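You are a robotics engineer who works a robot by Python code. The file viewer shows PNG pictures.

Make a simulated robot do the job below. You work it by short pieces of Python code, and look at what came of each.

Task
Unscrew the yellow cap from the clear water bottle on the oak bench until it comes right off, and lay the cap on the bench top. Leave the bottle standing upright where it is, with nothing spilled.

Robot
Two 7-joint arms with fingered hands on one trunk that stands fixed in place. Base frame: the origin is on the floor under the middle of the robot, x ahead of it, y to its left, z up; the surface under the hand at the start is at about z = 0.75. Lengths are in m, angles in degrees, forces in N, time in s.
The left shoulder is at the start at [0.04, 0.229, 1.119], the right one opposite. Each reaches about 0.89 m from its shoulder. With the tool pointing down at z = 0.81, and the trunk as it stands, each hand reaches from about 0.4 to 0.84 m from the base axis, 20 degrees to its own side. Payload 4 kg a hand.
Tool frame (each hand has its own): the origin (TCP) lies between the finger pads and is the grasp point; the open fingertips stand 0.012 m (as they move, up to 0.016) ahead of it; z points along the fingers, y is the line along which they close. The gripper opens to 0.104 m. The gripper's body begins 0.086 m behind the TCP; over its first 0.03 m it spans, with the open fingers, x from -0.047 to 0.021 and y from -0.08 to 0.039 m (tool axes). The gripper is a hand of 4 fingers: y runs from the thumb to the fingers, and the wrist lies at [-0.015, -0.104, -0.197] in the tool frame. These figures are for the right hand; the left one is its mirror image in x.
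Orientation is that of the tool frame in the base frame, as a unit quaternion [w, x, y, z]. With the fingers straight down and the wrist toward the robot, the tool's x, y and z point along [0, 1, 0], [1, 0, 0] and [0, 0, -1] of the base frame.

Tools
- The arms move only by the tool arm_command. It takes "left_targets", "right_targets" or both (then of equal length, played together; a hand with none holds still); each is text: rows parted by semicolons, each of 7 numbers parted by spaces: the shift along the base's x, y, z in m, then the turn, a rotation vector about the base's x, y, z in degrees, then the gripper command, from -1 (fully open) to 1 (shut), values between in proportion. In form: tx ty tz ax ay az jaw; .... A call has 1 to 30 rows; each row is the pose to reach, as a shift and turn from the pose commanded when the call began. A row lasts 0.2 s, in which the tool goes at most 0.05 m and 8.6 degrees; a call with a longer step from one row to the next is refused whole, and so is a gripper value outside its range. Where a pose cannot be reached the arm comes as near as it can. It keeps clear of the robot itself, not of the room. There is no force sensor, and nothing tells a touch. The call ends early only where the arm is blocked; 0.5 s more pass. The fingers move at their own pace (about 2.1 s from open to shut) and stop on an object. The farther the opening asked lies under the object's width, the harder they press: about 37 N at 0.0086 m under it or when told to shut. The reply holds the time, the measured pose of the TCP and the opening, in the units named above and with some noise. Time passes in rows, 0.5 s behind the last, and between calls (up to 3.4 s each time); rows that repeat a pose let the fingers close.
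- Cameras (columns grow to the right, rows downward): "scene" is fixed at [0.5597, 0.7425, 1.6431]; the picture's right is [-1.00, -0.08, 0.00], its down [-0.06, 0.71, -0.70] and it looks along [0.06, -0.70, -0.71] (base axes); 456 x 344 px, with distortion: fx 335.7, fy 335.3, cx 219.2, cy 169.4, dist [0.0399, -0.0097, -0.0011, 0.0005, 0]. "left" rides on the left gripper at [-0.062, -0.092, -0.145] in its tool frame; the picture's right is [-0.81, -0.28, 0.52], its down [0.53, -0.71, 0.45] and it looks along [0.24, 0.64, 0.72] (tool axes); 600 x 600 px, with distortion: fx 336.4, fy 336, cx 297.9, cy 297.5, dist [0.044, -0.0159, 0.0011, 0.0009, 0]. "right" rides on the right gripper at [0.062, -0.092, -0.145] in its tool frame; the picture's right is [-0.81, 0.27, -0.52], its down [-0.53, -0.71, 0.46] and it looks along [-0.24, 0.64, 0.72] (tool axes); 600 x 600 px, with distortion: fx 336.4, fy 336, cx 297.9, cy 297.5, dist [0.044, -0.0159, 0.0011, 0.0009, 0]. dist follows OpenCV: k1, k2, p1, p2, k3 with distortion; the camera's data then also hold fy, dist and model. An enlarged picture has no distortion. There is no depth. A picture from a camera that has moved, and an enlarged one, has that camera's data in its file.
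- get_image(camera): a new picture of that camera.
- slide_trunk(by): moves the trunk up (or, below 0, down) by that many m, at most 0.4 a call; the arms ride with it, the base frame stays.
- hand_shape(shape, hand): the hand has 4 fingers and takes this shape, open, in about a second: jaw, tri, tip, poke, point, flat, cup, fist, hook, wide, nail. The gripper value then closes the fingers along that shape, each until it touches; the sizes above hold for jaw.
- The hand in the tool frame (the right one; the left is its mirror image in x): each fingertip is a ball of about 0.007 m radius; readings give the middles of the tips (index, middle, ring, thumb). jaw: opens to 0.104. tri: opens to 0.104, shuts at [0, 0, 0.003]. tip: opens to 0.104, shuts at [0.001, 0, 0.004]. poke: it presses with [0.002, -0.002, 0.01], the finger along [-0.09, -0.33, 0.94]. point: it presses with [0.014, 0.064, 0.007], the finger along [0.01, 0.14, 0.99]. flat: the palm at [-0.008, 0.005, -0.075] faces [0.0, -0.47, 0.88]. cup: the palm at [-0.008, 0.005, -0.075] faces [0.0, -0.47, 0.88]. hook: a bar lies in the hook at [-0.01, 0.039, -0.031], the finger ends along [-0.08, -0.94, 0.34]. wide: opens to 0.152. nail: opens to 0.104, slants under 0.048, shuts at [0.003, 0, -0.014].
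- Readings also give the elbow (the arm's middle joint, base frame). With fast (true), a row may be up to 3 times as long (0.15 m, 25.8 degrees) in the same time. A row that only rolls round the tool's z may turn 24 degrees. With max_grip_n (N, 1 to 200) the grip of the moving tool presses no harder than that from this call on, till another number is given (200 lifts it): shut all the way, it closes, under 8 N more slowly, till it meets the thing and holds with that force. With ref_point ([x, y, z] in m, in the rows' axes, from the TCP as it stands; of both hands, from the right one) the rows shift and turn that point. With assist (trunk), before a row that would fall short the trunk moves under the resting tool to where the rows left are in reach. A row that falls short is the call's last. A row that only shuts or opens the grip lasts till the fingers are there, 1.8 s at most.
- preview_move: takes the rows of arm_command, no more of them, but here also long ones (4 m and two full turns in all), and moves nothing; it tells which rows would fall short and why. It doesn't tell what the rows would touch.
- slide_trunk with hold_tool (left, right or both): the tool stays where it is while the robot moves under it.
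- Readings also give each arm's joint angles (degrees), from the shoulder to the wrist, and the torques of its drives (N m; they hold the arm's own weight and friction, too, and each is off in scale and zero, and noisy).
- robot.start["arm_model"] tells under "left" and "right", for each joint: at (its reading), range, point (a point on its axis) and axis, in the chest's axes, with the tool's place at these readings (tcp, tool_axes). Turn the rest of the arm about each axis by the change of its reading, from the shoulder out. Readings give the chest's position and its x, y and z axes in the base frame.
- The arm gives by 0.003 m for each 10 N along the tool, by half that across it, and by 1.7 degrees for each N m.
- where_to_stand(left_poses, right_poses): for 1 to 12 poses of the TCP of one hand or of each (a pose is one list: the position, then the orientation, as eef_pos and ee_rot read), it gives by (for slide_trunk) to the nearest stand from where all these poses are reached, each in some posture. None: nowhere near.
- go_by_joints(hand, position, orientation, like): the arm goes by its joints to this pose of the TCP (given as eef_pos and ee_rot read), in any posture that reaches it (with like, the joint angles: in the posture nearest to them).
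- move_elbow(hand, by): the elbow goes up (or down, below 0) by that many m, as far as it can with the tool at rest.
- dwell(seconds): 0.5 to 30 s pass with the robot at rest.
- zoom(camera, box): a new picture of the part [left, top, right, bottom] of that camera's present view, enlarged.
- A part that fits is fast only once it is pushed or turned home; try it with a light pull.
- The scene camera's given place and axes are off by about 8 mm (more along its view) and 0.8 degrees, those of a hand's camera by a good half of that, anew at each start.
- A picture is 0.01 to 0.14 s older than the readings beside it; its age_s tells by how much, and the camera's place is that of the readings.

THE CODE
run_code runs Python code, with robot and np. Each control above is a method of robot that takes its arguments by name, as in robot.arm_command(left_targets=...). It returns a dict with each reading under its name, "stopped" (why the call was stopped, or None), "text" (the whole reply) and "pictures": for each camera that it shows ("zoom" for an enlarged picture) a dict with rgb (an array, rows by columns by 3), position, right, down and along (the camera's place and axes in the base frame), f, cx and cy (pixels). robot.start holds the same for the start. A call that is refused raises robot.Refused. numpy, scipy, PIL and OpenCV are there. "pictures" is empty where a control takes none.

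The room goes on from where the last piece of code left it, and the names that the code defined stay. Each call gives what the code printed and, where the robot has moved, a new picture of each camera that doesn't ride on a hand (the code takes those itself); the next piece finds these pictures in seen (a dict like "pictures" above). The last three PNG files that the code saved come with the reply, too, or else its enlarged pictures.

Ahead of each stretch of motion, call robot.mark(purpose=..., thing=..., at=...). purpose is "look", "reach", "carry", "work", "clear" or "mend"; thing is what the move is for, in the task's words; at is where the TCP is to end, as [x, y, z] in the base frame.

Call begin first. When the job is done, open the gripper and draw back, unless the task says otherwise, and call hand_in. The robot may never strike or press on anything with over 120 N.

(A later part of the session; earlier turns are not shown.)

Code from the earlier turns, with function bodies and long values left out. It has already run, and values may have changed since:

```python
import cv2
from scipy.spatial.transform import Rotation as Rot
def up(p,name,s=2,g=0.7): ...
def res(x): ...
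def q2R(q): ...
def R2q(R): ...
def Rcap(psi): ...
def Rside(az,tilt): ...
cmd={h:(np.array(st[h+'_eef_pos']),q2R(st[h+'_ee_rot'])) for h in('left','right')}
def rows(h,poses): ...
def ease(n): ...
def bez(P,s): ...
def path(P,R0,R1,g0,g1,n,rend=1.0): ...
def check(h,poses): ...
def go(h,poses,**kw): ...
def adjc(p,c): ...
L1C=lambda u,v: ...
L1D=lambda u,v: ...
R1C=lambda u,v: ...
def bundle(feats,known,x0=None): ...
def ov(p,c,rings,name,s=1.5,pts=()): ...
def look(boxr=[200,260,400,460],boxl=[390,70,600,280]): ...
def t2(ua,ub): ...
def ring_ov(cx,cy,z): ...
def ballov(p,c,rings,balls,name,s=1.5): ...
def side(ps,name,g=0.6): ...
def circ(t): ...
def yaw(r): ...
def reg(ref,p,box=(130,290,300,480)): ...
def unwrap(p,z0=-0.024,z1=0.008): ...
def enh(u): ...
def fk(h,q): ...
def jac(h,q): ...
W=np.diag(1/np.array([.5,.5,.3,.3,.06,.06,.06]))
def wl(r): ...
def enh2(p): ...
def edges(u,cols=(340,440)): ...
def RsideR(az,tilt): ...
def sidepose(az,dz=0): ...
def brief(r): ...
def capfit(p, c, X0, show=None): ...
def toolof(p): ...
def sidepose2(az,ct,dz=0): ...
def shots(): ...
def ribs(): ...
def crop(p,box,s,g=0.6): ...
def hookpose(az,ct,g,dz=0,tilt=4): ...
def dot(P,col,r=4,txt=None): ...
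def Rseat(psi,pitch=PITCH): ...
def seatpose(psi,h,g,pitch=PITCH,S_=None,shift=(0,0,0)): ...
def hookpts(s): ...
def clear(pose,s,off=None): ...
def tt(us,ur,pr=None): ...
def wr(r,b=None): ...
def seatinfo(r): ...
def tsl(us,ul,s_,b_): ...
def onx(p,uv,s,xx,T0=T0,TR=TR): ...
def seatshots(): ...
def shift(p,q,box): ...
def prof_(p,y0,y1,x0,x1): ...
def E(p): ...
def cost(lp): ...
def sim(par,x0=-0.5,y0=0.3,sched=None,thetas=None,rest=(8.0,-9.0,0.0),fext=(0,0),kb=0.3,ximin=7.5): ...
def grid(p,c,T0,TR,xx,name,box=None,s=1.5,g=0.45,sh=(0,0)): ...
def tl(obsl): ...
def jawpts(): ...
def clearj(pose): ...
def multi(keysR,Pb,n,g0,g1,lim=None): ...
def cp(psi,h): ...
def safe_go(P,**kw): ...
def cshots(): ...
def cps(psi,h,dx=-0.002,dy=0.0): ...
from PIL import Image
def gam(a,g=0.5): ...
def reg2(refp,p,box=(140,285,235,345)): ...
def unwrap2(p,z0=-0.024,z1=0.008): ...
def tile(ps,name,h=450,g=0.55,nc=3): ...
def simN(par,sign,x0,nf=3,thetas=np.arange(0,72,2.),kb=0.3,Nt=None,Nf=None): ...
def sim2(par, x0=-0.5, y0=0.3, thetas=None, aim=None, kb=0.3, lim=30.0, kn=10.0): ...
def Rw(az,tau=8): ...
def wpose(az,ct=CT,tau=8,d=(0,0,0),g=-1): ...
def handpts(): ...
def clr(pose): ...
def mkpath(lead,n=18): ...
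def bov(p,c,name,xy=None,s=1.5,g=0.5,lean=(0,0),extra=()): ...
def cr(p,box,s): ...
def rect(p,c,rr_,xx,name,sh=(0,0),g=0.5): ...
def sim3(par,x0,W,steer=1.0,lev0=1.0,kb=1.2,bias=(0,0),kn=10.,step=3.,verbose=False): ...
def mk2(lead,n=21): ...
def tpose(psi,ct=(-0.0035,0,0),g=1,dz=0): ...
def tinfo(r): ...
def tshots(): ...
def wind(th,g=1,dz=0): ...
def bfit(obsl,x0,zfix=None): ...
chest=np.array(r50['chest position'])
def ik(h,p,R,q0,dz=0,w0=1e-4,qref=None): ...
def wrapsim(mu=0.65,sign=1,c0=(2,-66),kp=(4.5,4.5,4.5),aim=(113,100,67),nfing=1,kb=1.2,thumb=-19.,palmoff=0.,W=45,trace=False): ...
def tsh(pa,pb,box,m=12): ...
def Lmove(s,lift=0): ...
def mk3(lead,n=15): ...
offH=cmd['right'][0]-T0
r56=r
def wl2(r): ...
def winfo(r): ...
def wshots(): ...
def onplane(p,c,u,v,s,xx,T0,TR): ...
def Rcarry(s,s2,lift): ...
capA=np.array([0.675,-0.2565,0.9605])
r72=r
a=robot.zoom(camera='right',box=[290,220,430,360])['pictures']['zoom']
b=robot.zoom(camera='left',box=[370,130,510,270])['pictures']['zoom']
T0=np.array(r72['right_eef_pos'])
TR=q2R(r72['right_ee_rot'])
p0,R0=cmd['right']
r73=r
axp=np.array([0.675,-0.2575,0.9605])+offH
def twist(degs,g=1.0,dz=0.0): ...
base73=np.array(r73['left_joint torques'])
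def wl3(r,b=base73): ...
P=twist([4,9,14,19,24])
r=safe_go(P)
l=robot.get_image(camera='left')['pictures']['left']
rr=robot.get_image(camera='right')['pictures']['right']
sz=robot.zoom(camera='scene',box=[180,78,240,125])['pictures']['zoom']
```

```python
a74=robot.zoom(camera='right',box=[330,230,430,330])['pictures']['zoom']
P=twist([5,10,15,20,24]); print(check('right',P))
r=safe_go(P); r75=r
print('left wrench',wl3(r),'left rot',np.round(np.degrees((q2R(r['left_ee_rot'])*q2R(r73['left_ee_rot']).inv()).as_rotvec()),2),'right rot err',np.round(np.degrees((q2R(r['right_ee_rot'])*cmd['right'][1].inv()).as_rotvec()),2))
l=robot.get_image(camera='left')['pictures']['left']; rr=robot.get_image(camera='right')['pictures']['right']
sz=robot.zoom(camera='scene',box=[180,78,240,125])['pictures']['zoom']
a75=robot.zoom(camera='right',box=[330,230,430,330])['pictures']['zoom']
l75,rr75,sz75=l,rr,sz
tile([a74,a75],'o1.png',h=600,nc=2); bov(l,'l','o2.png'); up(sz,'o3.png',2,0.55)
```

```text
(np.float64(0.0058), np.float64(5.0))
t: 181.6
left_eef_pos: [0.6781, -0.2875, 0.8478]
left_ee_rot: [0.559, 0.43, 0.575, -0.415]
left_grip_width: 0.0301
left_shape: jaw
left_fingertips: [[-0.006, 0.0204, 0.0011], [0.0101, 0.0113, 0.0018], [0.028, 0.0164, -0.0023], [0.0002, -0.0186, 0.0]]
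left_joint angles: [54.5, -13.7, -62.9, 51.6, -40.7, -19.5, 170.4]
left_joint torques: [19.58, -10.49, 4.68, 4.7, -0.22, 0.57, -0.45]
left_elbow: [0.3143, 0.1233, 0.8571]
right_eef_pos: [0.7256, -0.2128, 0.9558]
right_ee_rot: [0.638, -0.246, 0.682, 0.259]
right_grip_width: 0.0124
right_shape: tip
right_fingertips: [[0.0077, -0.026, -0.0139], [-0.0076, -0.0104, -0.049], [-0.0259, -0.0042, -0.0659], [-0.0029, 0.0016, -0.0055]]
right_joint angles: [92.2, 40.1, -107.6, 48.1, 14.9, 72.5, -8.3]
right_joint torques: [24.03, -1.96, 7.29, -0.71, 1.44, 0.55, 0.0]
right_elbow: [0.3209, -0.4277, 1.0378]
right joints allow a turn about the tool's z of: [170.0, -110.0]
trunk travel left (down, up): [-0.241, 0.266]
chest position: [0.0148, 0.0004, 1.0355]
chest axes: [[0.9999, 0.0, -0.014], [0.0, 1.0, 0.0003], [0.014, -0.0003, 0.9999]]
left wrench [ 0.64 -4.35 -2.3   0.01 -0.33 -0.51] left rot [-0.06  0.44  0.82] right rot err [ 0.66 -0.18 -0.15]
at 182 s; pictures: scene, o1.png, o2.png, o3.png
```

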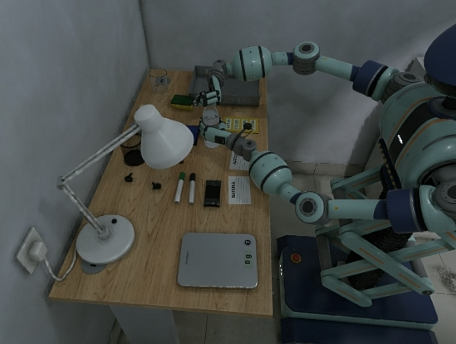

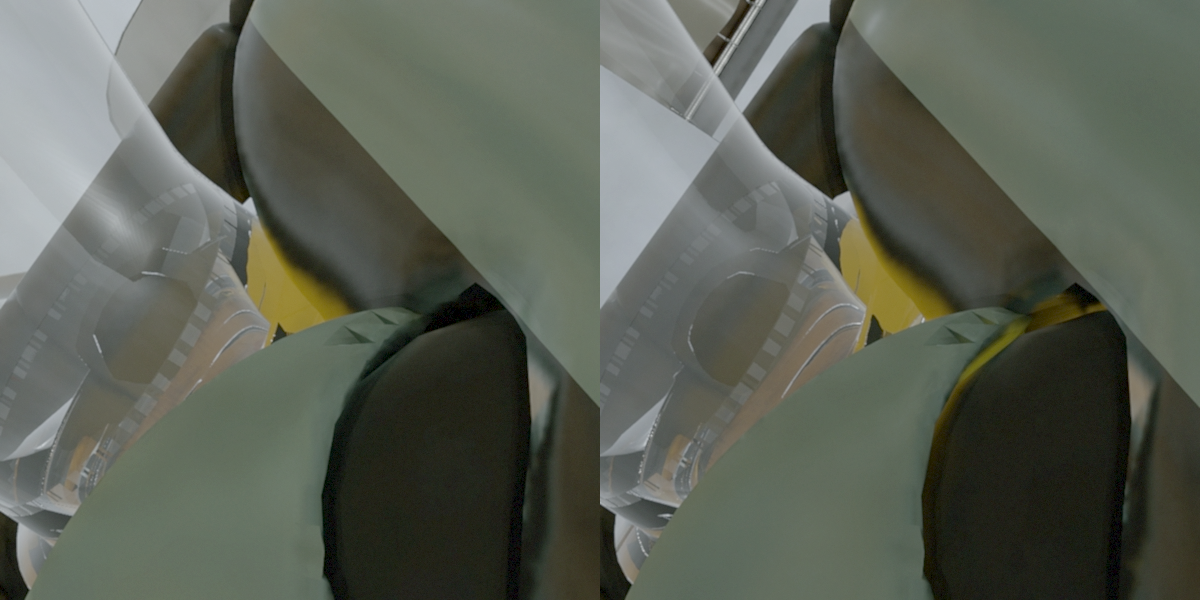

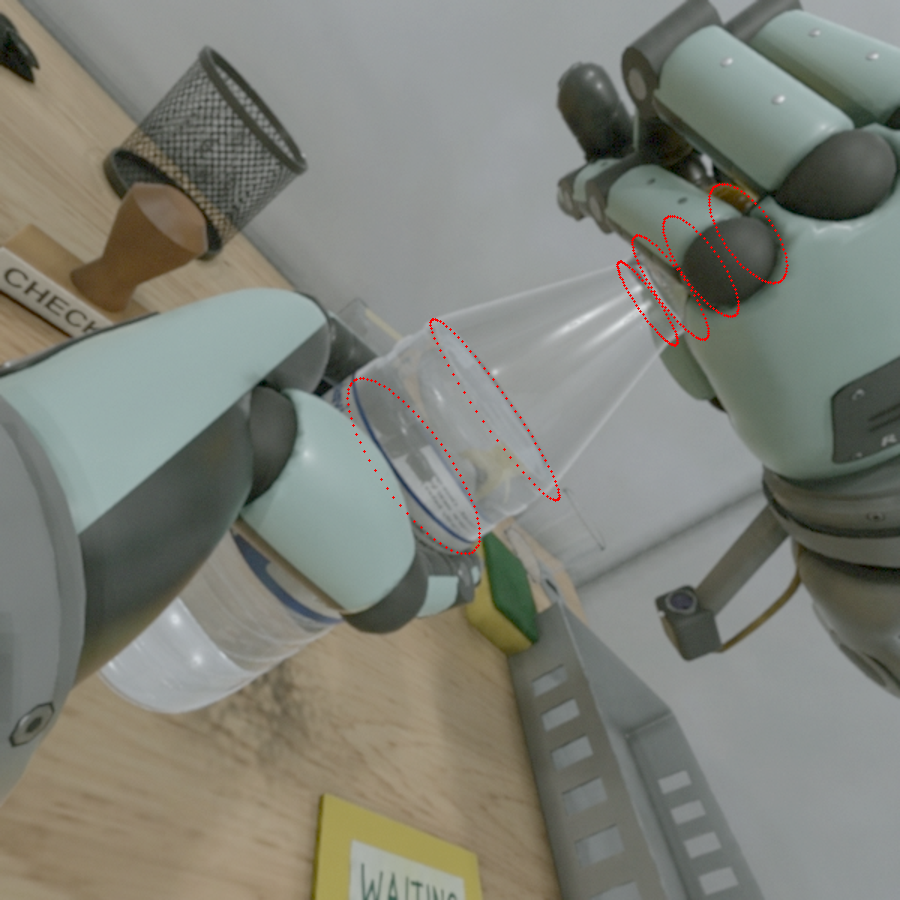

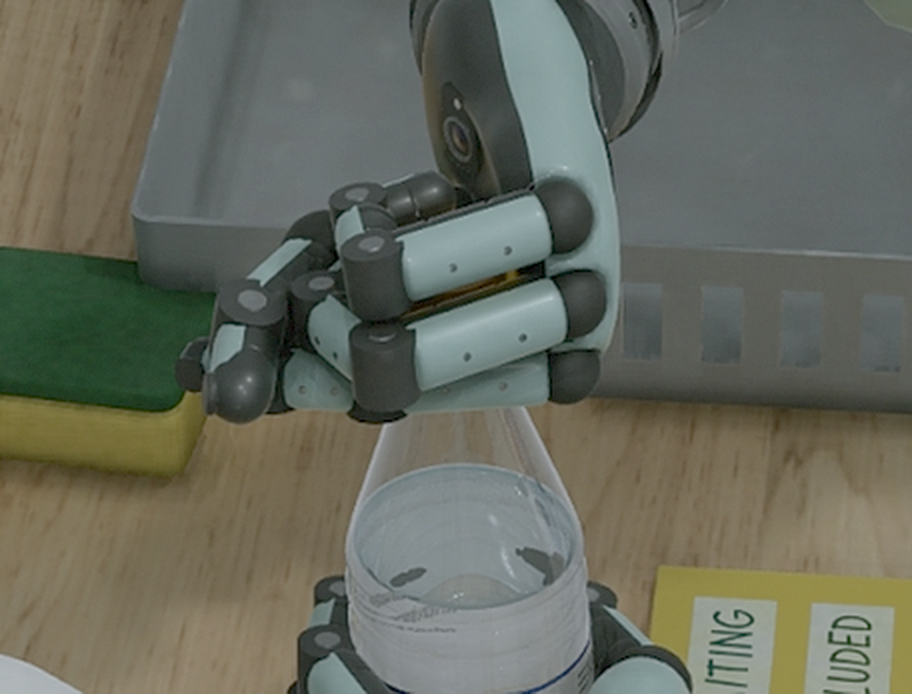

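```python
import re
names=sorted([k for k in globals() if re.fullmatch(r'r\d+[a-z]?',k) and isinstance(globals()[k],dict) and 'left_joint torques' in globals()[k]],key=lambda k:(globals()[k]['t'] if 't' in globals()[k] else 0))
for k in names:
    r=globals()[k]
    R=q2R(r['right_ee_rot']).as_matrix()
    print(k,r.get('t'),r['right_shape'],'Lw',wl(r)[3:],'Lrot',np.round(np.degrees((q2R(r['left_ee_rot'])*q2R(r56['left_ee_rot']).inv()).as_rotvec()),1),'Lg',r['left_grip_width'],'Rtips',(np.array(r['right_fingertips'])*1e3).round().astype(int).tolist())
```

```text
r39 86.4 jaw Lw [0.   0.24 0.02] Lrot [ 5.5  3.8 -0.2] Lg 0.0443 Rtips [[6, 57, 3], [-11, 59, 4], [-26, 60, 0], [0, -60, 1]]
r40 89.7 jaw Lw [ 0.11  0.43 -0.15] Lrot [ 5.5  3.8 -0.2] Lg 0.0443 Rtips [[6, 57, 3], [-11, 59, 4], [-26, 60, 0], [0, -60, 1]]
r41 91.3 tip Lw [-0.11  0.37 -0.25] Lrot [ 5.6  3.6 -0.2] Lg 0.0443 Rtips [[1, 58, 2], [-9, -5, -43], [-24, -6, -51], [0, -60, 1]]
r42 92.4 tip Lw [-0.19  0.22 -0.04] Lrot [ 5.8  3.6 -0.1] Lg 0.0444 Rtips [[1, 58, 2], [-9, -6, -47], [-25, -6, -55], [0, -60, 1]]
r43 94.0 tip Lw [-0.04  0.5  -0.17] Lrot [ 5.8  3.7 -0.2] Lg 0.0436 Rtips [[1, 58, 2], [-9, -2, -50], [-25, -6, -55], [0, -60, 1]]
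r44 94.8 jaw Lw [-0.06  0.35 -0.38] Lrot [ 5.7  3.7 -0.2] Lg 0.0436 Rtips [[6, 60, 3], [-11, 55, 4], [-27, 52, 2], [0, -60, 1]]
r45 111.3 tri Lw [ 0.17  0.56 -0.12] Lrot [ 5.6  3.8 -0.2] Lg 0.0435 Rtips [[9, 58, 3], [-9, 59, 4], [-25, -8, -50], [0, -60, 1]]
r46 118.2 tri Lw [ 0.13  0.59 -0.31] Lrot [ 5.6  3.8 -0.3] Lg 0.0429 Rtips [[8, 10, 3], [-9, 18, 4], [-25, -8, -61], [2, -19, 2]]
r47 120.3 tri Lw [ 0.11  0.45 -0.27] Lrot [ 5.6  3.8 -0.2] Lg 0.0431 Rtips [[8, 33, 4], [-9, 33, 4], [-25, -7, -55], [0, -33, 3]]
r48 122.4 tri Lw [ 0.25  0.67 -0.26] Lrot [ 5.6  3.8 -0.2] Lg 0.043 Rtips [[9, 15, 4], [-9, 18, 4], [-25, -7, -60], [0, -20, 3]]
r49 125.3 tri Lw [ 0.12  0.96 -0.23] Lrot [ 6.   3.4 -0.3] Lg 0.0433 Rtips [[10, 9, 5], [-9, 14, 4], [-25, -7, -56], [2, 1, 2]]
r50 126.8 tri Lw [-0.   -0.25  0.12] Lrot [ 5.4  4.1 -0.2] Lg 0.0391 Rtips [[9, 4, 3], [-9, 8, 1], [-26, -4, -65], [1, 7, -1]]
r51 128.6 tri Lw [-0.05 -0.14 -0.59] Lrot [ 5.4  4.1 -0.2] Lg 0.0388 Rtips [[9, 4, 3], [-9, 8, 1], [-26, -4, -65], [1, 7, -1]]
r52 129.9 tri Lw [ 0.16  0.05 -0.4 ] Lrot [ 3.4 -1.9  0.1] Lg 0.0388 Rtips [[9, 4, 3], [-9, 8, 1], [-26, -4, -65], [1, 7, -1]]
r54 132.1 jaw Lw [ 0.31  0.56 -0.34] Lrot [-0.1 -0.3  0.1] Lg 0.0383 Rtips [[6, 57, 3], [-11, 58, 4], [-27, 51, 2], [0, -59, 2]]
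r55 140.2 jaw Lw [ 0.26  0.24 -0.16] Lrot [-0.1 -0.   0.1] Lg 0.0383 Rtips [[6, 57, 4], [-10, 59, 5], [-27, 59, 1], [-1, -60, 2]]
r56 144.8 jaw Lw [ 0.48  0.71 -0.49] Lrot [0. 0. 0.] Lg 0.0383 Rtips [[6, 57, 4], [-10, 59, 5], [-27, 59, 1], [-1, -60, 2]]
r57 151.1 tip Lw [ 0.29  0.69 -0.6 ] Lrot [ 0.1 -0.3 -0.1] Lg 0.0383 Rtips [[6, -22, -8], [-8, -2, -46], [-25, -9, -56], [-4, 13, -7]]
r58 153.3 tip Lw [ 0.67  0.42 -1.15] Lrot [-0.4  0.3  1.1] Lg 0.036 Rtips [[6, -21, -8], [-9, 1, -46], [-25, -11, -62], [-3, 17, -9]]
r59 156.2 tip Lw [ 0.3   0.39 -0.33] Lrot [0.  0.1 0. ] Lg 0.0816 Rtips [[6, -23, -9], [-9, 2, -47], [-25, -11, -62], [-3, 18, -9]]
r60 158.3 tip Lw [1.25 1.28 0.05] Lrot [ -3.3  -0.9 -13.9] Lg 0.086 Rtips [[6, -21, -8], [-9, 2, -47], [-24, -9, -63], [-3, 18, -9]]
r71 160.8 tip Lw [ 0.99  1.04 -0.41] Lrot [ -3.3  -0.9 -13.9] Lg 0.0378 Rtips [[6, -21, -8], [-9, 2, -47], [-26, -4, -66], [-3, 18, -9]]
r72 166.9 tip Lw [ 1.02  1.43 -0.27] Lrot [ -3.   -1.2 -14.5] Lg 0.0299 Rtips [[0, 58, 2], [-9, -4, -47], [-25, -7, -55], [0, -59, 2]]
r73 177.8 tip Lw [ 1.96  2.21 -0.13] Lrot [ -3.4  -1.5 -14.4] Lg 0.0303 Rtips [[7, -23, -11], [-9, -4, -47], [-26, -4, -66], [-2, 1, -5]]
r74 179.9 tip Lw [ 2.02  2.04 -0.6 ] Lrot [ -3.8  -1.1 -13.8] Lg 0.0301 Rtips [[8, -26, -12], [-9, -7, -48], [-26, -4, -66], [-4, 2, -4]]
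r75 181.6 tip Lw [ 1.86  1.81 -0.7 ] Lrot [ -3.5  -1.1 -13.6] Lg 0.0301 Rtips [[8, -26, -14], [-8, -10, -49], [-26, -4, -66], [-3, 2, -6]]
at 182 s; pictures: none, as the robot has not moved
```

```python
b75=robot.zoom(camera='left',box=[440,80,540,180])['pictures']['zoom']
c75=robot.zoom(camera='left',box=[400,140,500,240])['pictures']['zoom']
up(b75,'o1.png',1.5,0.4); up(c75,'o2.png',1.5,0.45); up(a75,'o3.png',1.5,0.4)
```

```text
at 182 s; pictures: o1.png, o2.png, o3.png
```

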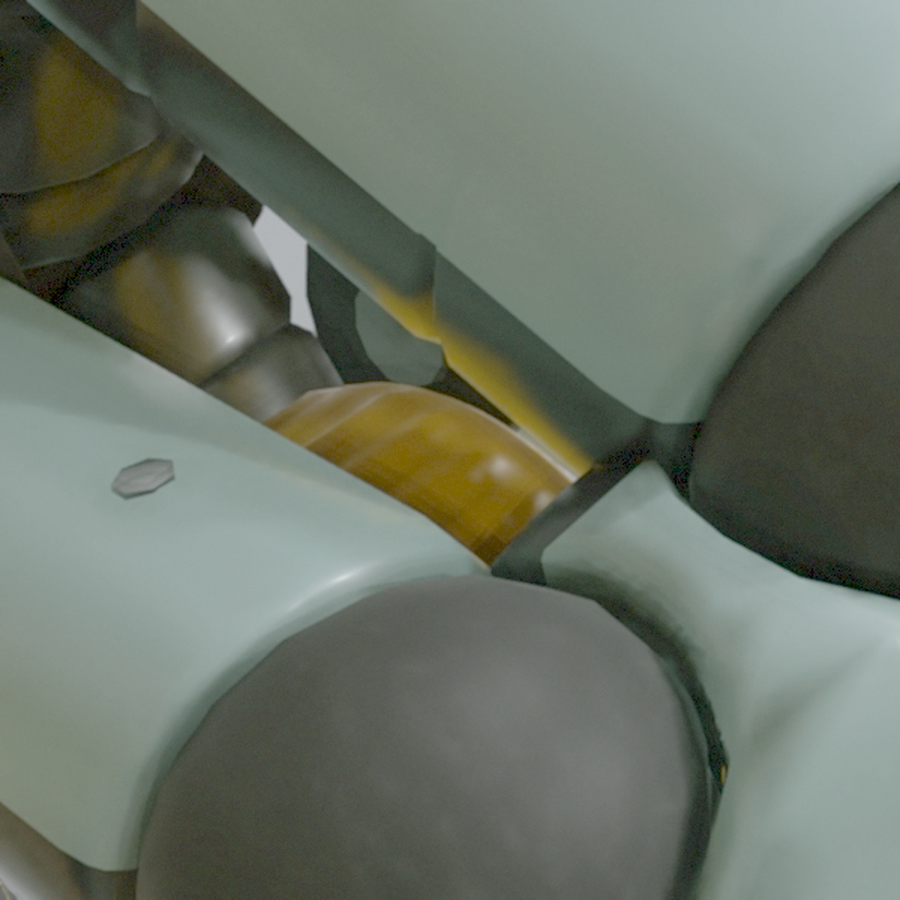

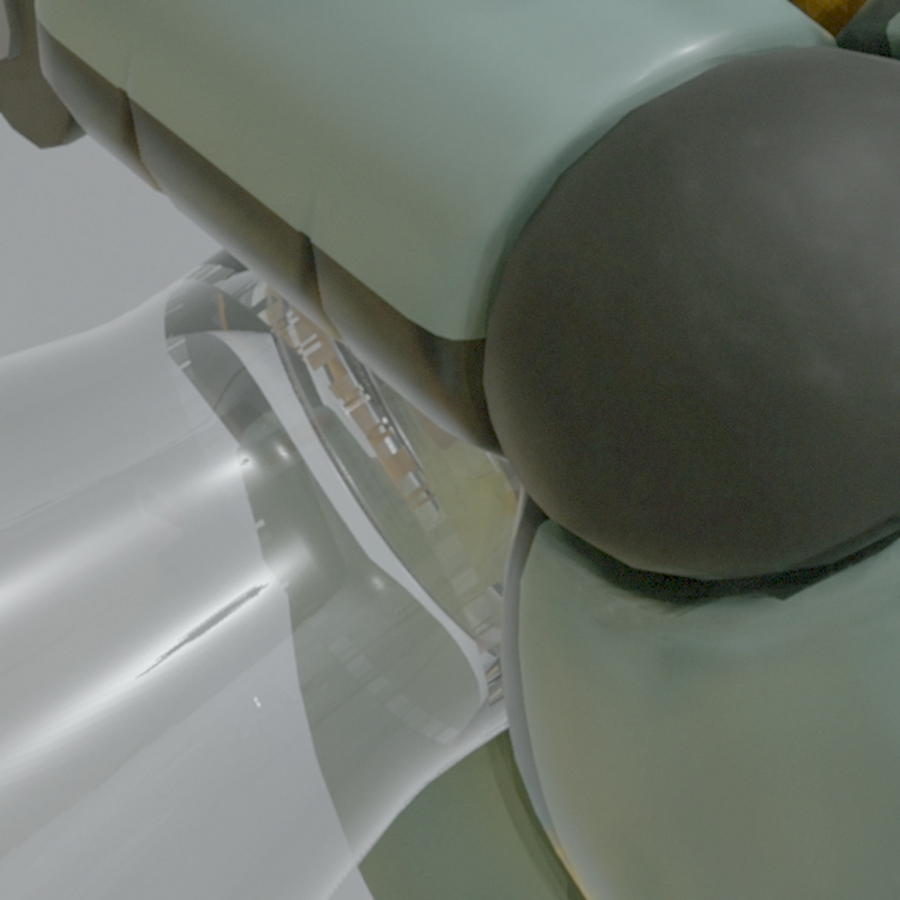

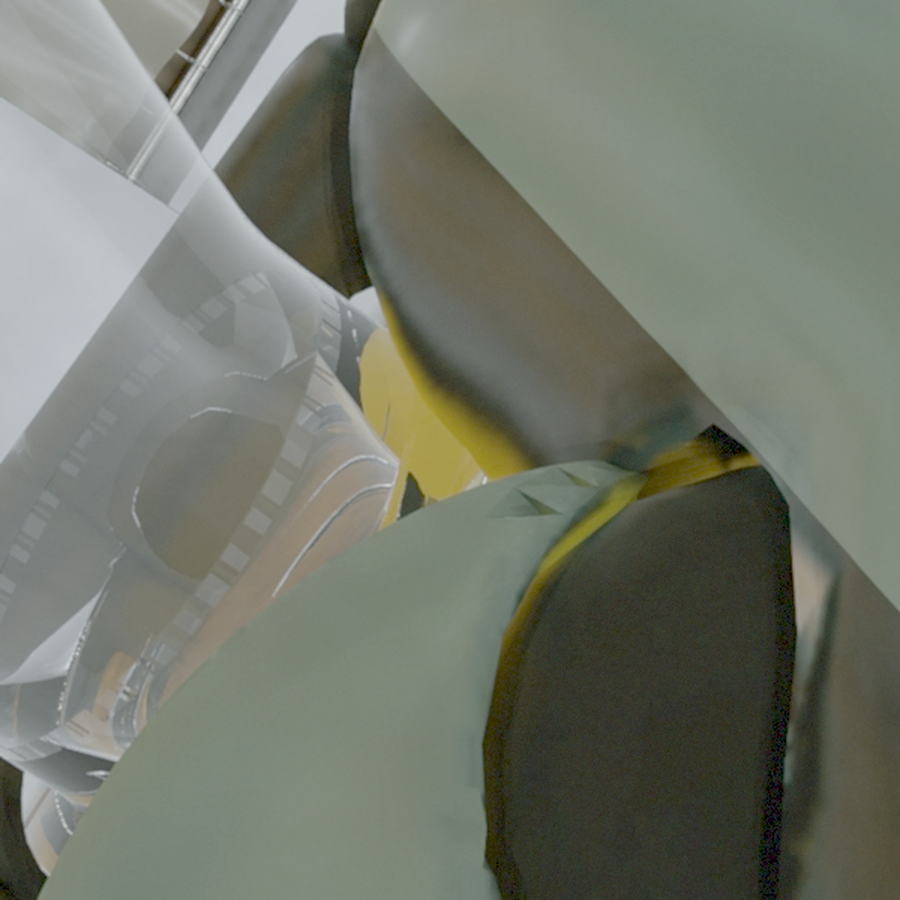

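```python
b75b=robot.zoom(camera='left',box=[440,80,540,180])['pictures']['zoom']
P=twist([2,4]); r=safe_go(P); r76=r
print('left wrench',wl3(r),'left rot',np.round(np.degrees((q2R(r['left_ee_rot'])*q2R(r73['left_ee_rot']).inv()).as_rotvec()),2),'right rot err',np.round(np.degrees((q2R(r['right_ee_rot'])*cmd['right'][1].inv()).as_rotvec()),2))
b76=robot.zoom(camera='left',box=[440,80,540,180])['pictures']['zoom']
c76=robot.zoom(camera='left',box=[400,140,500,240])['pictures']['zoom']
def crp(p,box,s,g=0.4):
    x0,y0,x1,y1=box; return cv2.resize(gam(p['rgb'][y0:y1,x0:x1],g),None,fx=s,fy=s,interpolation=cv2.INTER_CUBIC)
Image.fromarray(np.vstack([crp(b75b,(160,220,440,400),3.5),crp(b76,(160,220,440,400),3.5)])).save('o1.png'); up(b76,'o2.png',1.5,0.4)
```

```text
t: 182.7
left_eef_pos: [0.6783, -0.2878, 0.8478]
left_ee_rot: [0.558, 0.43, 0.575, -0.416]
left_grip_width: 0.0301
left_shape: jaw
left_fingertips: [[-0.006, 0.0204, 0.0011], [0.0101, 0.0113, 0.0018], [0.028, 0.0164, -0.0023], [0.0002, -0.0186, 0.0]]
left_joint angles: [54.6, -13.7, -63.1, 51.5, -40.3, -19.4, 170.3]
left_joint torques: [18.64, -9.38, 4.31, 4.13, -0.17, 0.51, -0.5]
left_elbow: [0.315, 0.1236, 0.8577]
right_eef_pos: [0.7226, -0.2117, 0.9563]
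right_ee_rot: [0.629, -0.268, 0.672, 0.284]
right_grip_width: 0.0124
right_shape: tip
right_fingertips: [[0.0077, -0.026, -0.0139], [-0.0085, -0.0119, -0.0506], [-0.0259, -0.0042, -0.0659], [-0.0029, 0.0016, -0.0055]]
right_joint angles: [91.2, 36.5, -107.3, 40.7, 14.5, 80.1, -7.2]
right_joint torques: [24.43, -1.32, 7.82, -1.62, 1.84, 0.63, 0.05]
right_elbow: [0.3319, -0.4083, 1.0362]
right joints allow a turn about the tool's z of: [170.0, -110.0]
trunk travel left (down, up): [-0.241, 0.266]
chest position: [0.015, 0.0005, 1.0355]
chest axes: [[0.9999, 0.0, -0.0143], [0.0, 1.0, 0.0002], [0.0143, -0.0002, 0.9999]]
left wrench [-0.86 -2.07 -3.46  0.08 -0.28 -0.61] left rot [-0.08  0.56  0.71] right rot err [ 1.06 -0.09 -0.05]
at 183 s; pictures: scene, o1.png, o2.png
```

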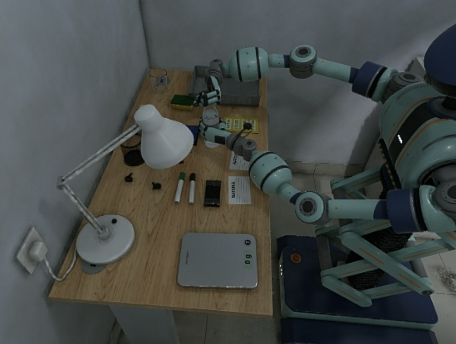

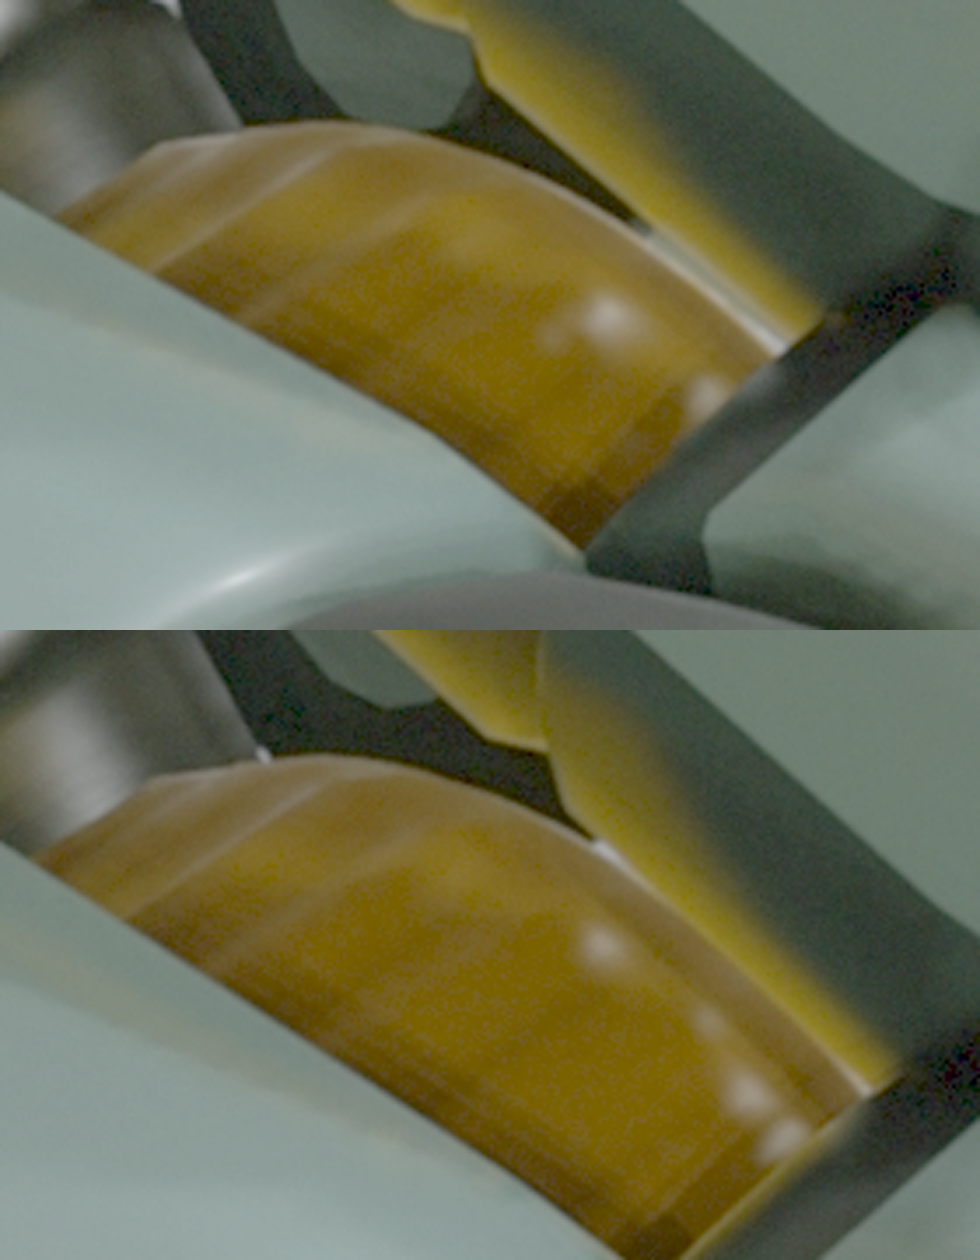

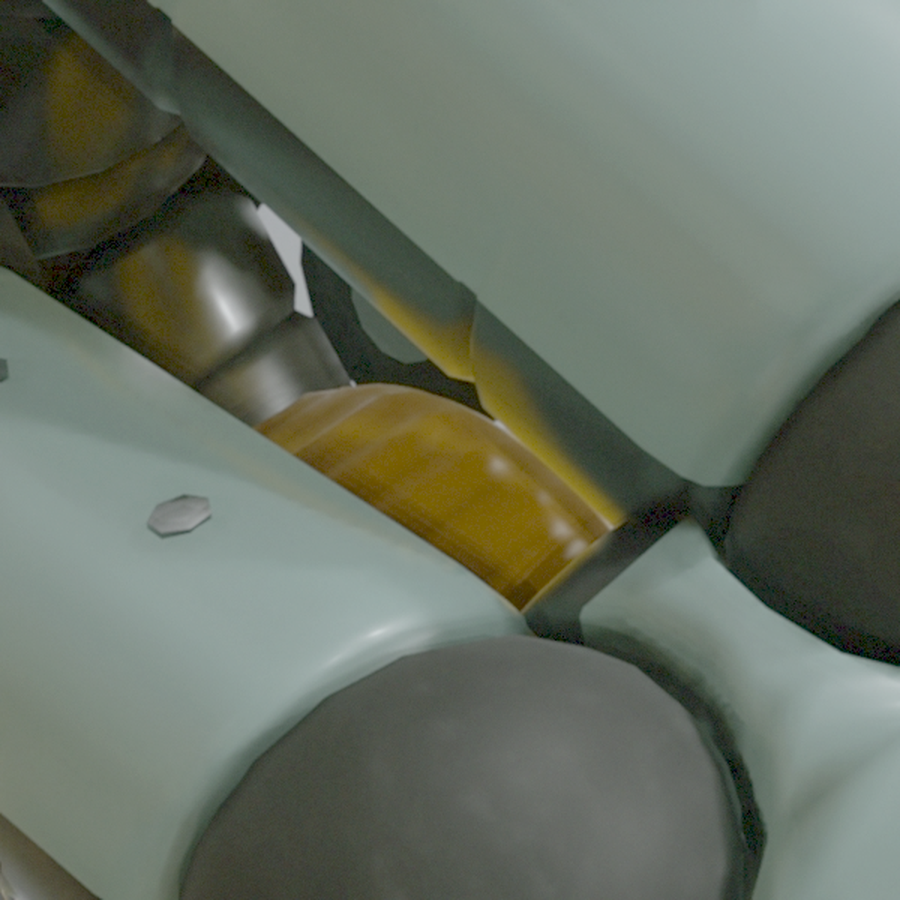

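```python
print(chest, r76['chest position'])
dzc=r76['chest position'][2]-chest[2]
pL,RL=np.array(r76['left_eef_pos']),q2R(r76['left_ee_rot']); q=np.array(r76['left_joint angles']); ax0=np.array([0.675,-0.2575,0.9])
for d_ in (0,-5,-10,-15,-20,-25,-30,-35):
    Z=Rot.from_euler('z',d_,degrees=True); q,e=ik('left',ax0+Z.apply(pL-ax0),Z*RL,q,dzc); print('L',d_,np.round(q),round(e,1))
q=np.array(r76['left_joint angles'])
for d_ in (5,10,15,20,25,30,40):
    Z=Rot.from_euler('z',d_,degrees=True); q,e=ik('left',ax0+Z.apply(pL-ax0),Z*RL,q,dzc); print('L',d_,np.round(q),round(e,1))
pR,RR=np.array(r76['right_eef_pos']),q2R(r76['right_ee_rot']); q=np.array(r76['right_joint angles'])
for d_ in (0,4,8,12,16,20):
    Z=Rot.from_euler('z',d_,degrees=True); q,e=ik('right',ax0+Z.apply(pR-ax0),Z*RR,q,dzc); print('R',46+d_,np.round(q),round(e,1))
q=np.array(r73['right_joint angles'])
for d_ in (-52,-62,-72,-82,-92,-102,-112,-122):
    Z=Rot.from_euler('z',d_,degrees=True); q,e=ik('right',ax0+Z.apply(pR-ax0),Z*RR,q,dzc); print('R',46+d_,np.round(q),round(e,1))
```

```text
[0.0152 0.0006 1.1209] [0.015, 0.0005, 1.0355]
L 0 [ 54. -17. -58.  46. -45. -15. 170.] 0.0
L -5 [ 55. -15. -58.  45. -43.  -9. 170.] 0.0
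L -10 [ 56. -15. -58.  42. -42.  -1. 170.] 0.0
L -15 [ 58. -15. -57.  38. -41.   7. 169.] 0.0
L -20 [ 60. -16. -54.  32. -40.  16. 167.] 0.0
L -25 [ 63. -20. -51.  21. -38.  27. 162.] 0.0
L -30 [ 71. -21. -90.  12.  11.  34. 152.] 5.6
L -35 [ 72. -21. -97.  11.  16.  37. 155.] 13.6
L 5 [ 52. -19. -56.  46. -48. -20. 170.] 0.0
L 10 [ 51. -21. -54.  45. -52. -26. 170.] 0.7
L 15 [ 52. -21. -58.  46. -48. -33. 170.] 5.9
L 20 [ 54. -21. -61.  47. -44. -40. 170.] 12.2
L 25 [ 55. -21. -65.  47. -41. -45. 170.] 19.4
L 30 [ 56. -21. -67.  48. -38. -50. 170.] 27.4
L 40 [ 58. -21. -71.  49. -35. -59. 170.] 44.7
R 46 [  89.   30. -107.   28.   15.   86.   -6.] 0.0
R 50 [ 85.  22. -99.  11.   8.  98.  -3.] 2.3
R 54 [ 84.  22. -86.  11.  -5. 100.  -2.] 9.1
R 58 [ 84.  22. -79.  11. -11. 102.  -1.] 15.9
R 62 [ 84.  22. -79.  11. -12. 104.  -1.] 22.5
R 66 [ 84.  21. -78.  11. -13. 106.  -1.] 29.1
R -6 [ 73.  56. -75.  89.  23.  -2. -29.] 0.0
R -16 [ 63.  53. -61.  94.  11. -17. -24.] 0.0
R -26 [ 59.  50. -56.  98.   1. -31. -19.] 0.0
R -36 [ 57.  47. -54. 100.  -5. -45. -16.] 0.0
R -46 [ 57.  43. -54. 100. -11. -57. -15.] 0.0
R -56 [ 57.  38. -54.  99. -16. -69. -15.] 0.0
R -66 [ 58.  33. -54.  95. -21. -80. -14.] 0.0
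R -76 [ 60.  29. -55.  91. -26. -89. -14.] 0.0
at 183 s; pictures: none, as the robot has not moved
```

```python
axL=np.array([0.676,-0.257,0.85])
def ltwist(degs,g=1.0):
    p0,R0=cmd['left']; return [(axL+Rot.from_euler('z',d_,degrees=True).apply(p0-axL),Rot.from_euler('z',d_,degrees=True)*R0,g) for d_ in degs]
PL=ltwist([-3,-7,-11,-15,-18,-20])
pv=robot.preview_move(left_targets=rows('left',PL)); print(pv['text'])
```

```text
every row is in reach
left fingertips at the last pose, as now bent (base frame): [[0.688, -0.292, 0.853], [0.679, -0.291, 0.837], [0.685, -0.287, 0.82], [0.65, -0.288, 0.847]]
at 183 s; pictures: scene
```

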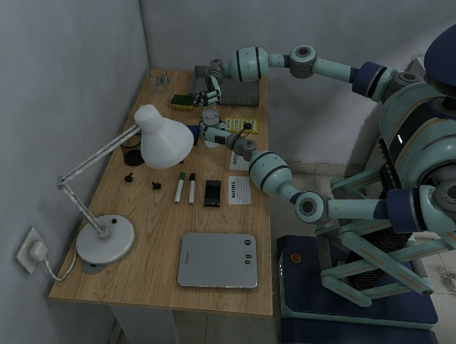

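```python
robot.mark(purpose='work',thing='clear water bottle',at=[float(v) for v in np.round(PL[-1][0],4)])
r=go('left',PL); r77=r
def lrot(r): return np.round(np.degrees((q2R(r['left_ee_rot'])*cmd['left'][1].inv()).as_rotvec()),2)
print('left wrench',wl3(r),'left rot err',lrot(r),'right rot err',np.round(np.degrees((q2R(r['right_ee_rot'])*cmd['right'][1].inv()).as_rotvec()),2))
l=robot.get_image(camera='left')['pictures']['left']; rr=robot.get_image(camera='right')['pictures']['right']
b77=robot.zoom(camera='left',box=[440,80,540,180])['pictures']['zoom']
l77,rr77=l,rr
up(b77,'o1.png',1.5,0.4); bov(l,'l','o2.png'); bov(rr,'r','o3.png')
```

```text
t: 184.5
left_eef_pos: [0.6697, -0.2879, 0.8465]
left_ee_rot: [0.476, 0.524, 0.49, -0.509]
left_grip_width: 0.0299
left_shape: jaw
left_fingertips: [[-0.0068, 0.0207, 0.0018], [0.0095, 0.0116, 0.0007], [0.028, 0.0164, -0.0023], [0.0002, -0.0186, 0.0]]
left_joint angles: [59.4, -13.0, -60.4, 39.9, -37.6, 11.2, 169.3]
left_joint torques: [19.27, -9.23, 4.15, 4.23, -0.01, 0.61, -0.54]
left_elbow: [0.3316, 0.128, 0.8841]
right_eef_pos: [0.7227, -0.2121, 0.9566]
right_ee_rot: [0.63, -0.268, 0.672, 0.283]
right_grip_width: 0.013
right_shape: tip
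right_fingertips: [[0.0078, -0.0271, -0.0148], [-0.0085, -0.0119, -0.0506], [-0.0259, -0.0042, -0.0659], [-0.0029, 0.0016, -0.0055]]
right_joint angles: [91.2, 36.6, -107.2, 40.9, 14.5, 79.9, -7.4]
right_joint torques: [25.06, -2.56, 7.48, -1.32, 1.9, 0.64, 0.07]
right_elbow: [0.3337, -0.4115, 1.0353]
left joints allow a turn about the tool's z of: [0.0, 0.0]
trunk travel left (down, up): [-0.241, 0.266]
chest position: [0.015, 0.0006, 1.0353]
chest axes: [[0.9999, 0.0, -0.0143], [0.0, 1.0, 0.0001], [0.0143, -0.0001, 0.9999]]
left wrench [ 6.8  -6.43 -9.31 -3.08 -2.06 -1.69] left rot err [-0.34  0.02  0.16] right rot err [ 1.01 -0.2  -0.16]
at 184 s; pictures: scene, o1.png, o2.png, o3.png
```

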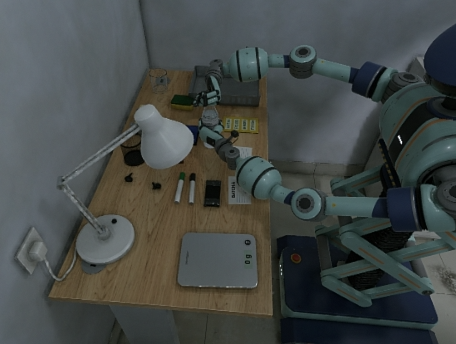

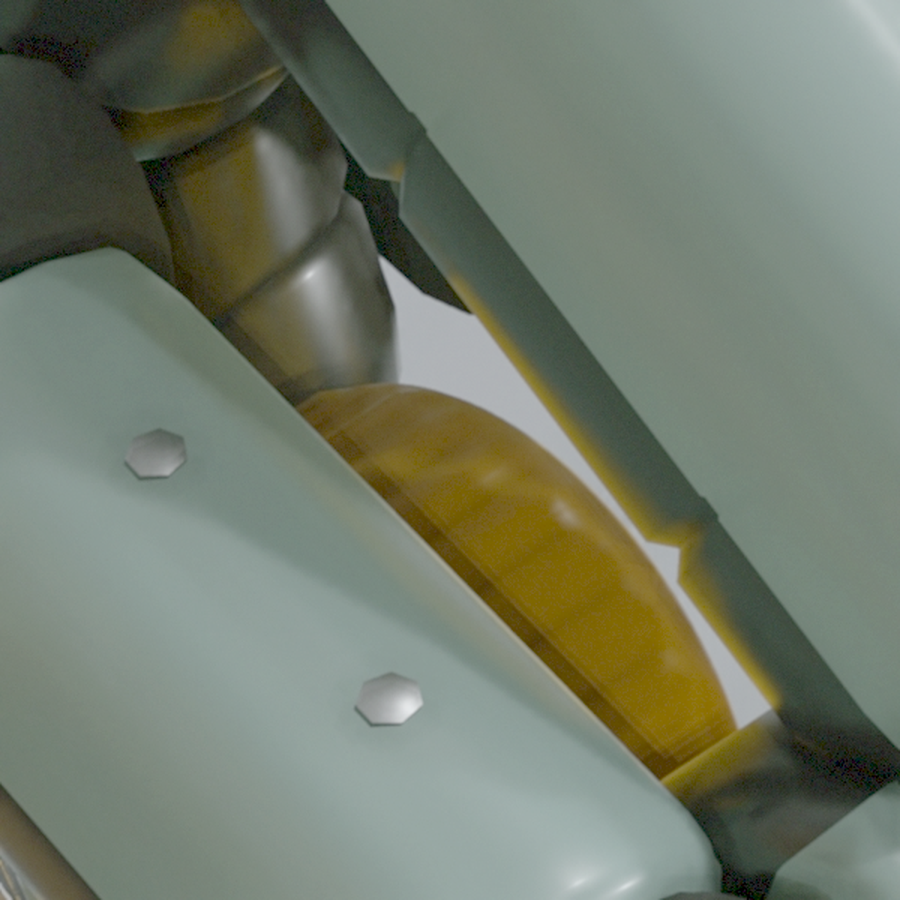

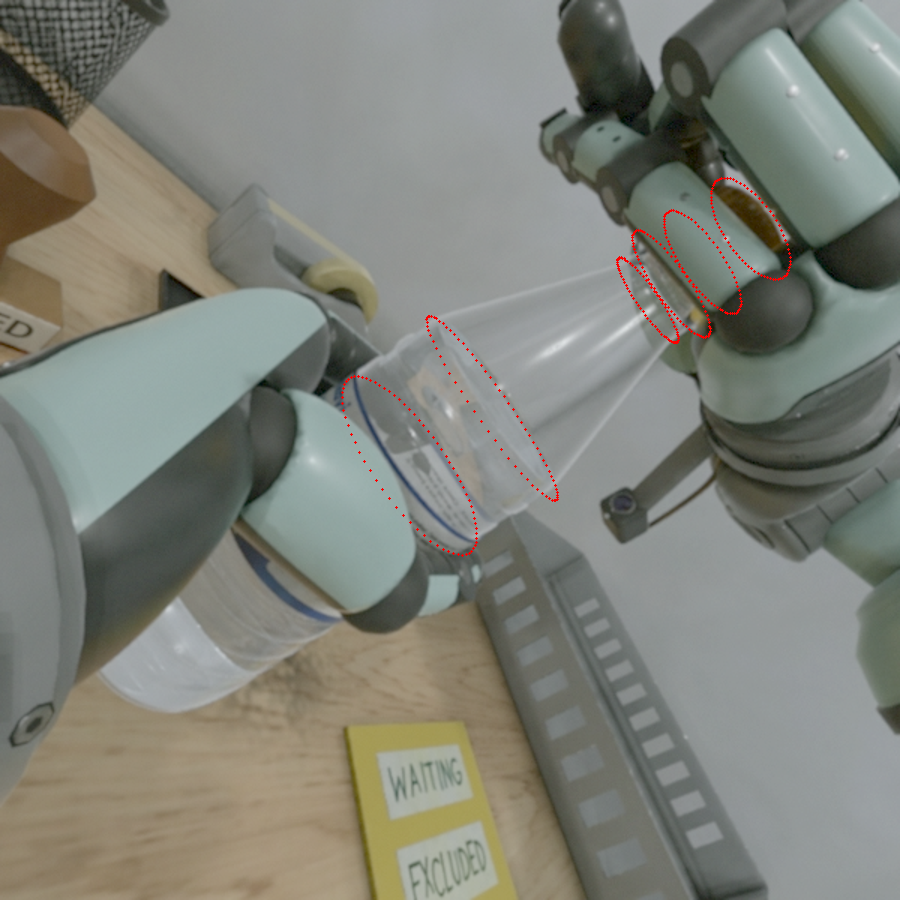

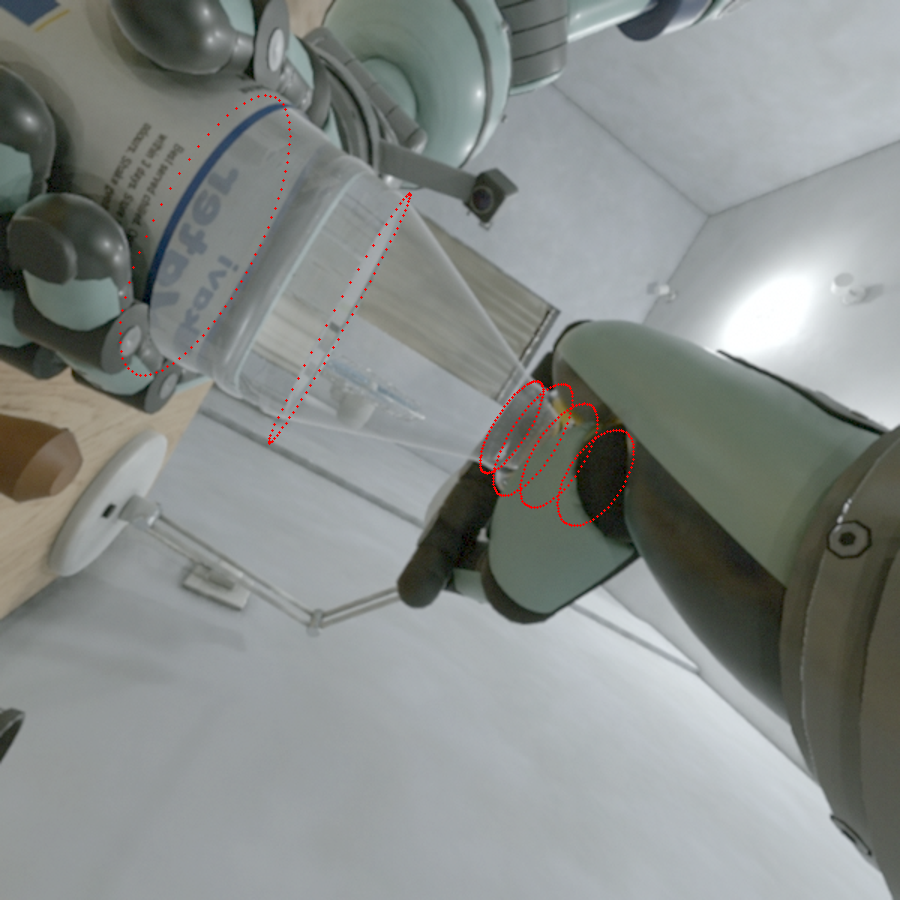

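```python
def avgz(cam,box,n=4):
    ps=[robot.zoom(camera=cam,box=box)['pictures']['zoom'] for _ in range(n)]
    p=dict(ps[0]); p['rgb']=np.mean([q['rgb'].astype(float) for q in ps],0); return p
b77a=avgz('left',[440,80,540,180],6)
def en2(p,box,s=3):
    x0,y0,x1,y1=box; g=np.asarray(p['rgb'],float)[y0:y1,x0:x1].sum(2); g=np.log(g+5); g=cv2.GaussianBlur(g,(0,0),1.5)-cv2.GaussianBlur(g,(0,0),9)
    return cv2.resize(np.clip(128+g*900,0,255).astype(np.uint8),None,fx=s,fy=s,interpolation=cv2.INTER_CUBIC)
bx=(160,230,500,530)
Image.fromarray(np.hstack([en2(b76,bx,2.2),en2(b77a,bx,2.2)])).save('o1.png')
```

```text
at 184 s; pictures: o1.png
```

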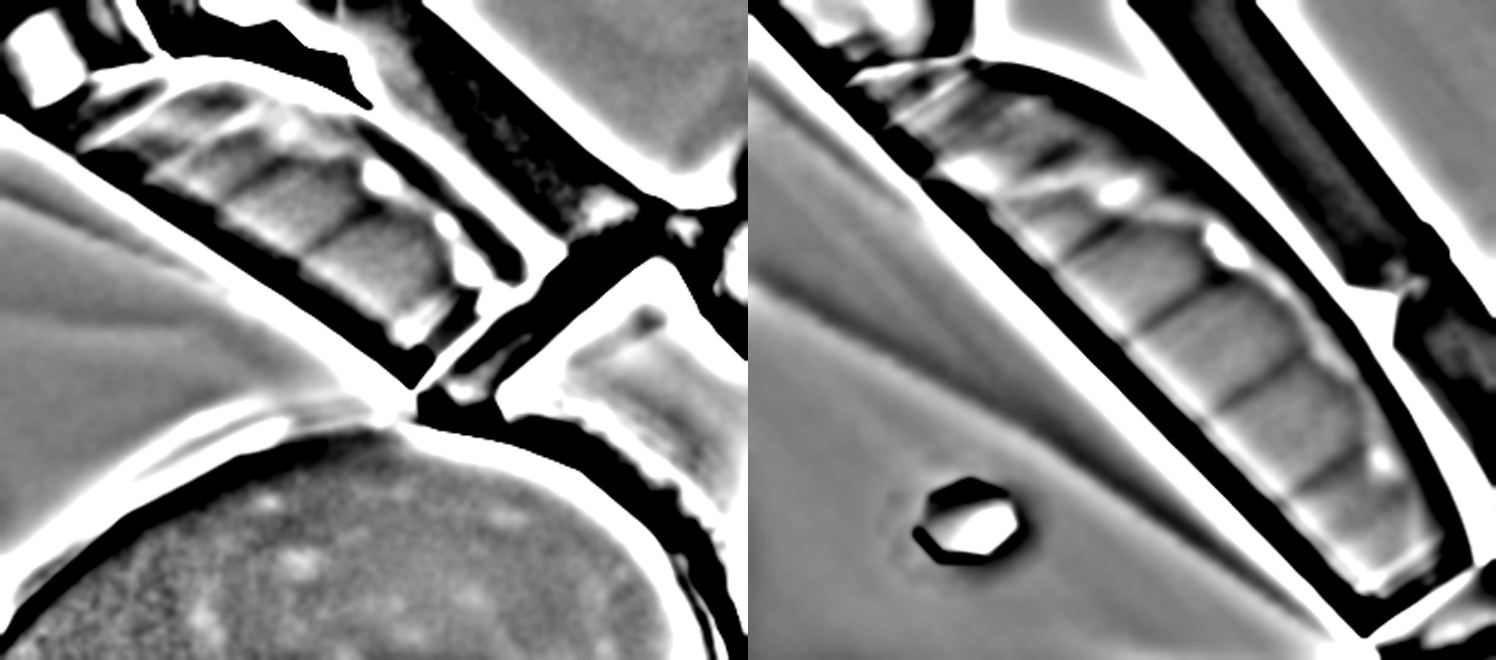

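```python
robot.mark(purpose='reach',thing='yellow cap',at=[float(v) for v in np.round(cmd['right'][0]-offH,4)])
r=robot.hand_shape(shape='fist',hand='right'); r78=r; print(r['text'])
l=robot.get_image(camera='left')['pictures']['left']; rr=robot.get_image(camera='right')['pictures']['right']
sz=robot.zoom(camera='scene',box=[180,78,240,125])['pictures']['zoom']
l78,rr78,sz78=l,rr,sz
bov(rr,'r','o1.png'); bov(l,'l','o2.png'); up(sz,'o3.png',2,0.55)
```

```text
t: 186.1
left_eef_pos: [0.6664, -0.2886, 0.8466]
left_ee_rot: [0.476, 0.523, 0.486, -0.514]
left_grip_width: 0.0293
left_shape: jaw
left_fingertips: [[-0.0063, 0.0182, 0.0016], [0.0104, 0.0106, 0.0017], [0.028, 0.0164, -0.0023], [0.0002, -0.0186, 0.0]]
left_joint angles: [59.0, -13.2, -59.6, 39.6, -37.4, 12.1, 168.7]
left_joint torques: [21.71, -7.86, 5.11, 4.04, 0.01, -0.2, -0.51]
left_elbow: [0.3297, 0.1251, 0.882]
right_eef_pos: [0.7211, -0.2095, 0.9617]
right_ee_rot: [0.628, -0.277, 0.668, 0.287]
right_grip_width: 0.0
right_shape: fist
right_fingertips: [[0.006, -0.0078, -0.0491], [-0.0104, -0.0088, -0.0513], [-0.024, -0.0097, -0.0568], [0.0205, 0.02, -0.0184]]
right_joint angles: [91.5, 35.6, -107.4, 38.9, 14.1, 82.0, -6.8]
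right_joint torques: [19.77, -1.29, 4.11, -0.8, 0.69, -0.06, 0.14]
right_elbow: [0.3365, -0.4034, 1.0349]
trunk travel left (down, up): [-0.241, 0.266]
chest position: [0.0144, 0.0003, 1.0353]
chest axes: [[0.9999, 0.0, -0.0136], [0.0, 1.0, 0.0004], [0.0136, -0.0004, 0.9999]]
at 186 s; pictures: scene, o1.png, o2.png, o3.png
```

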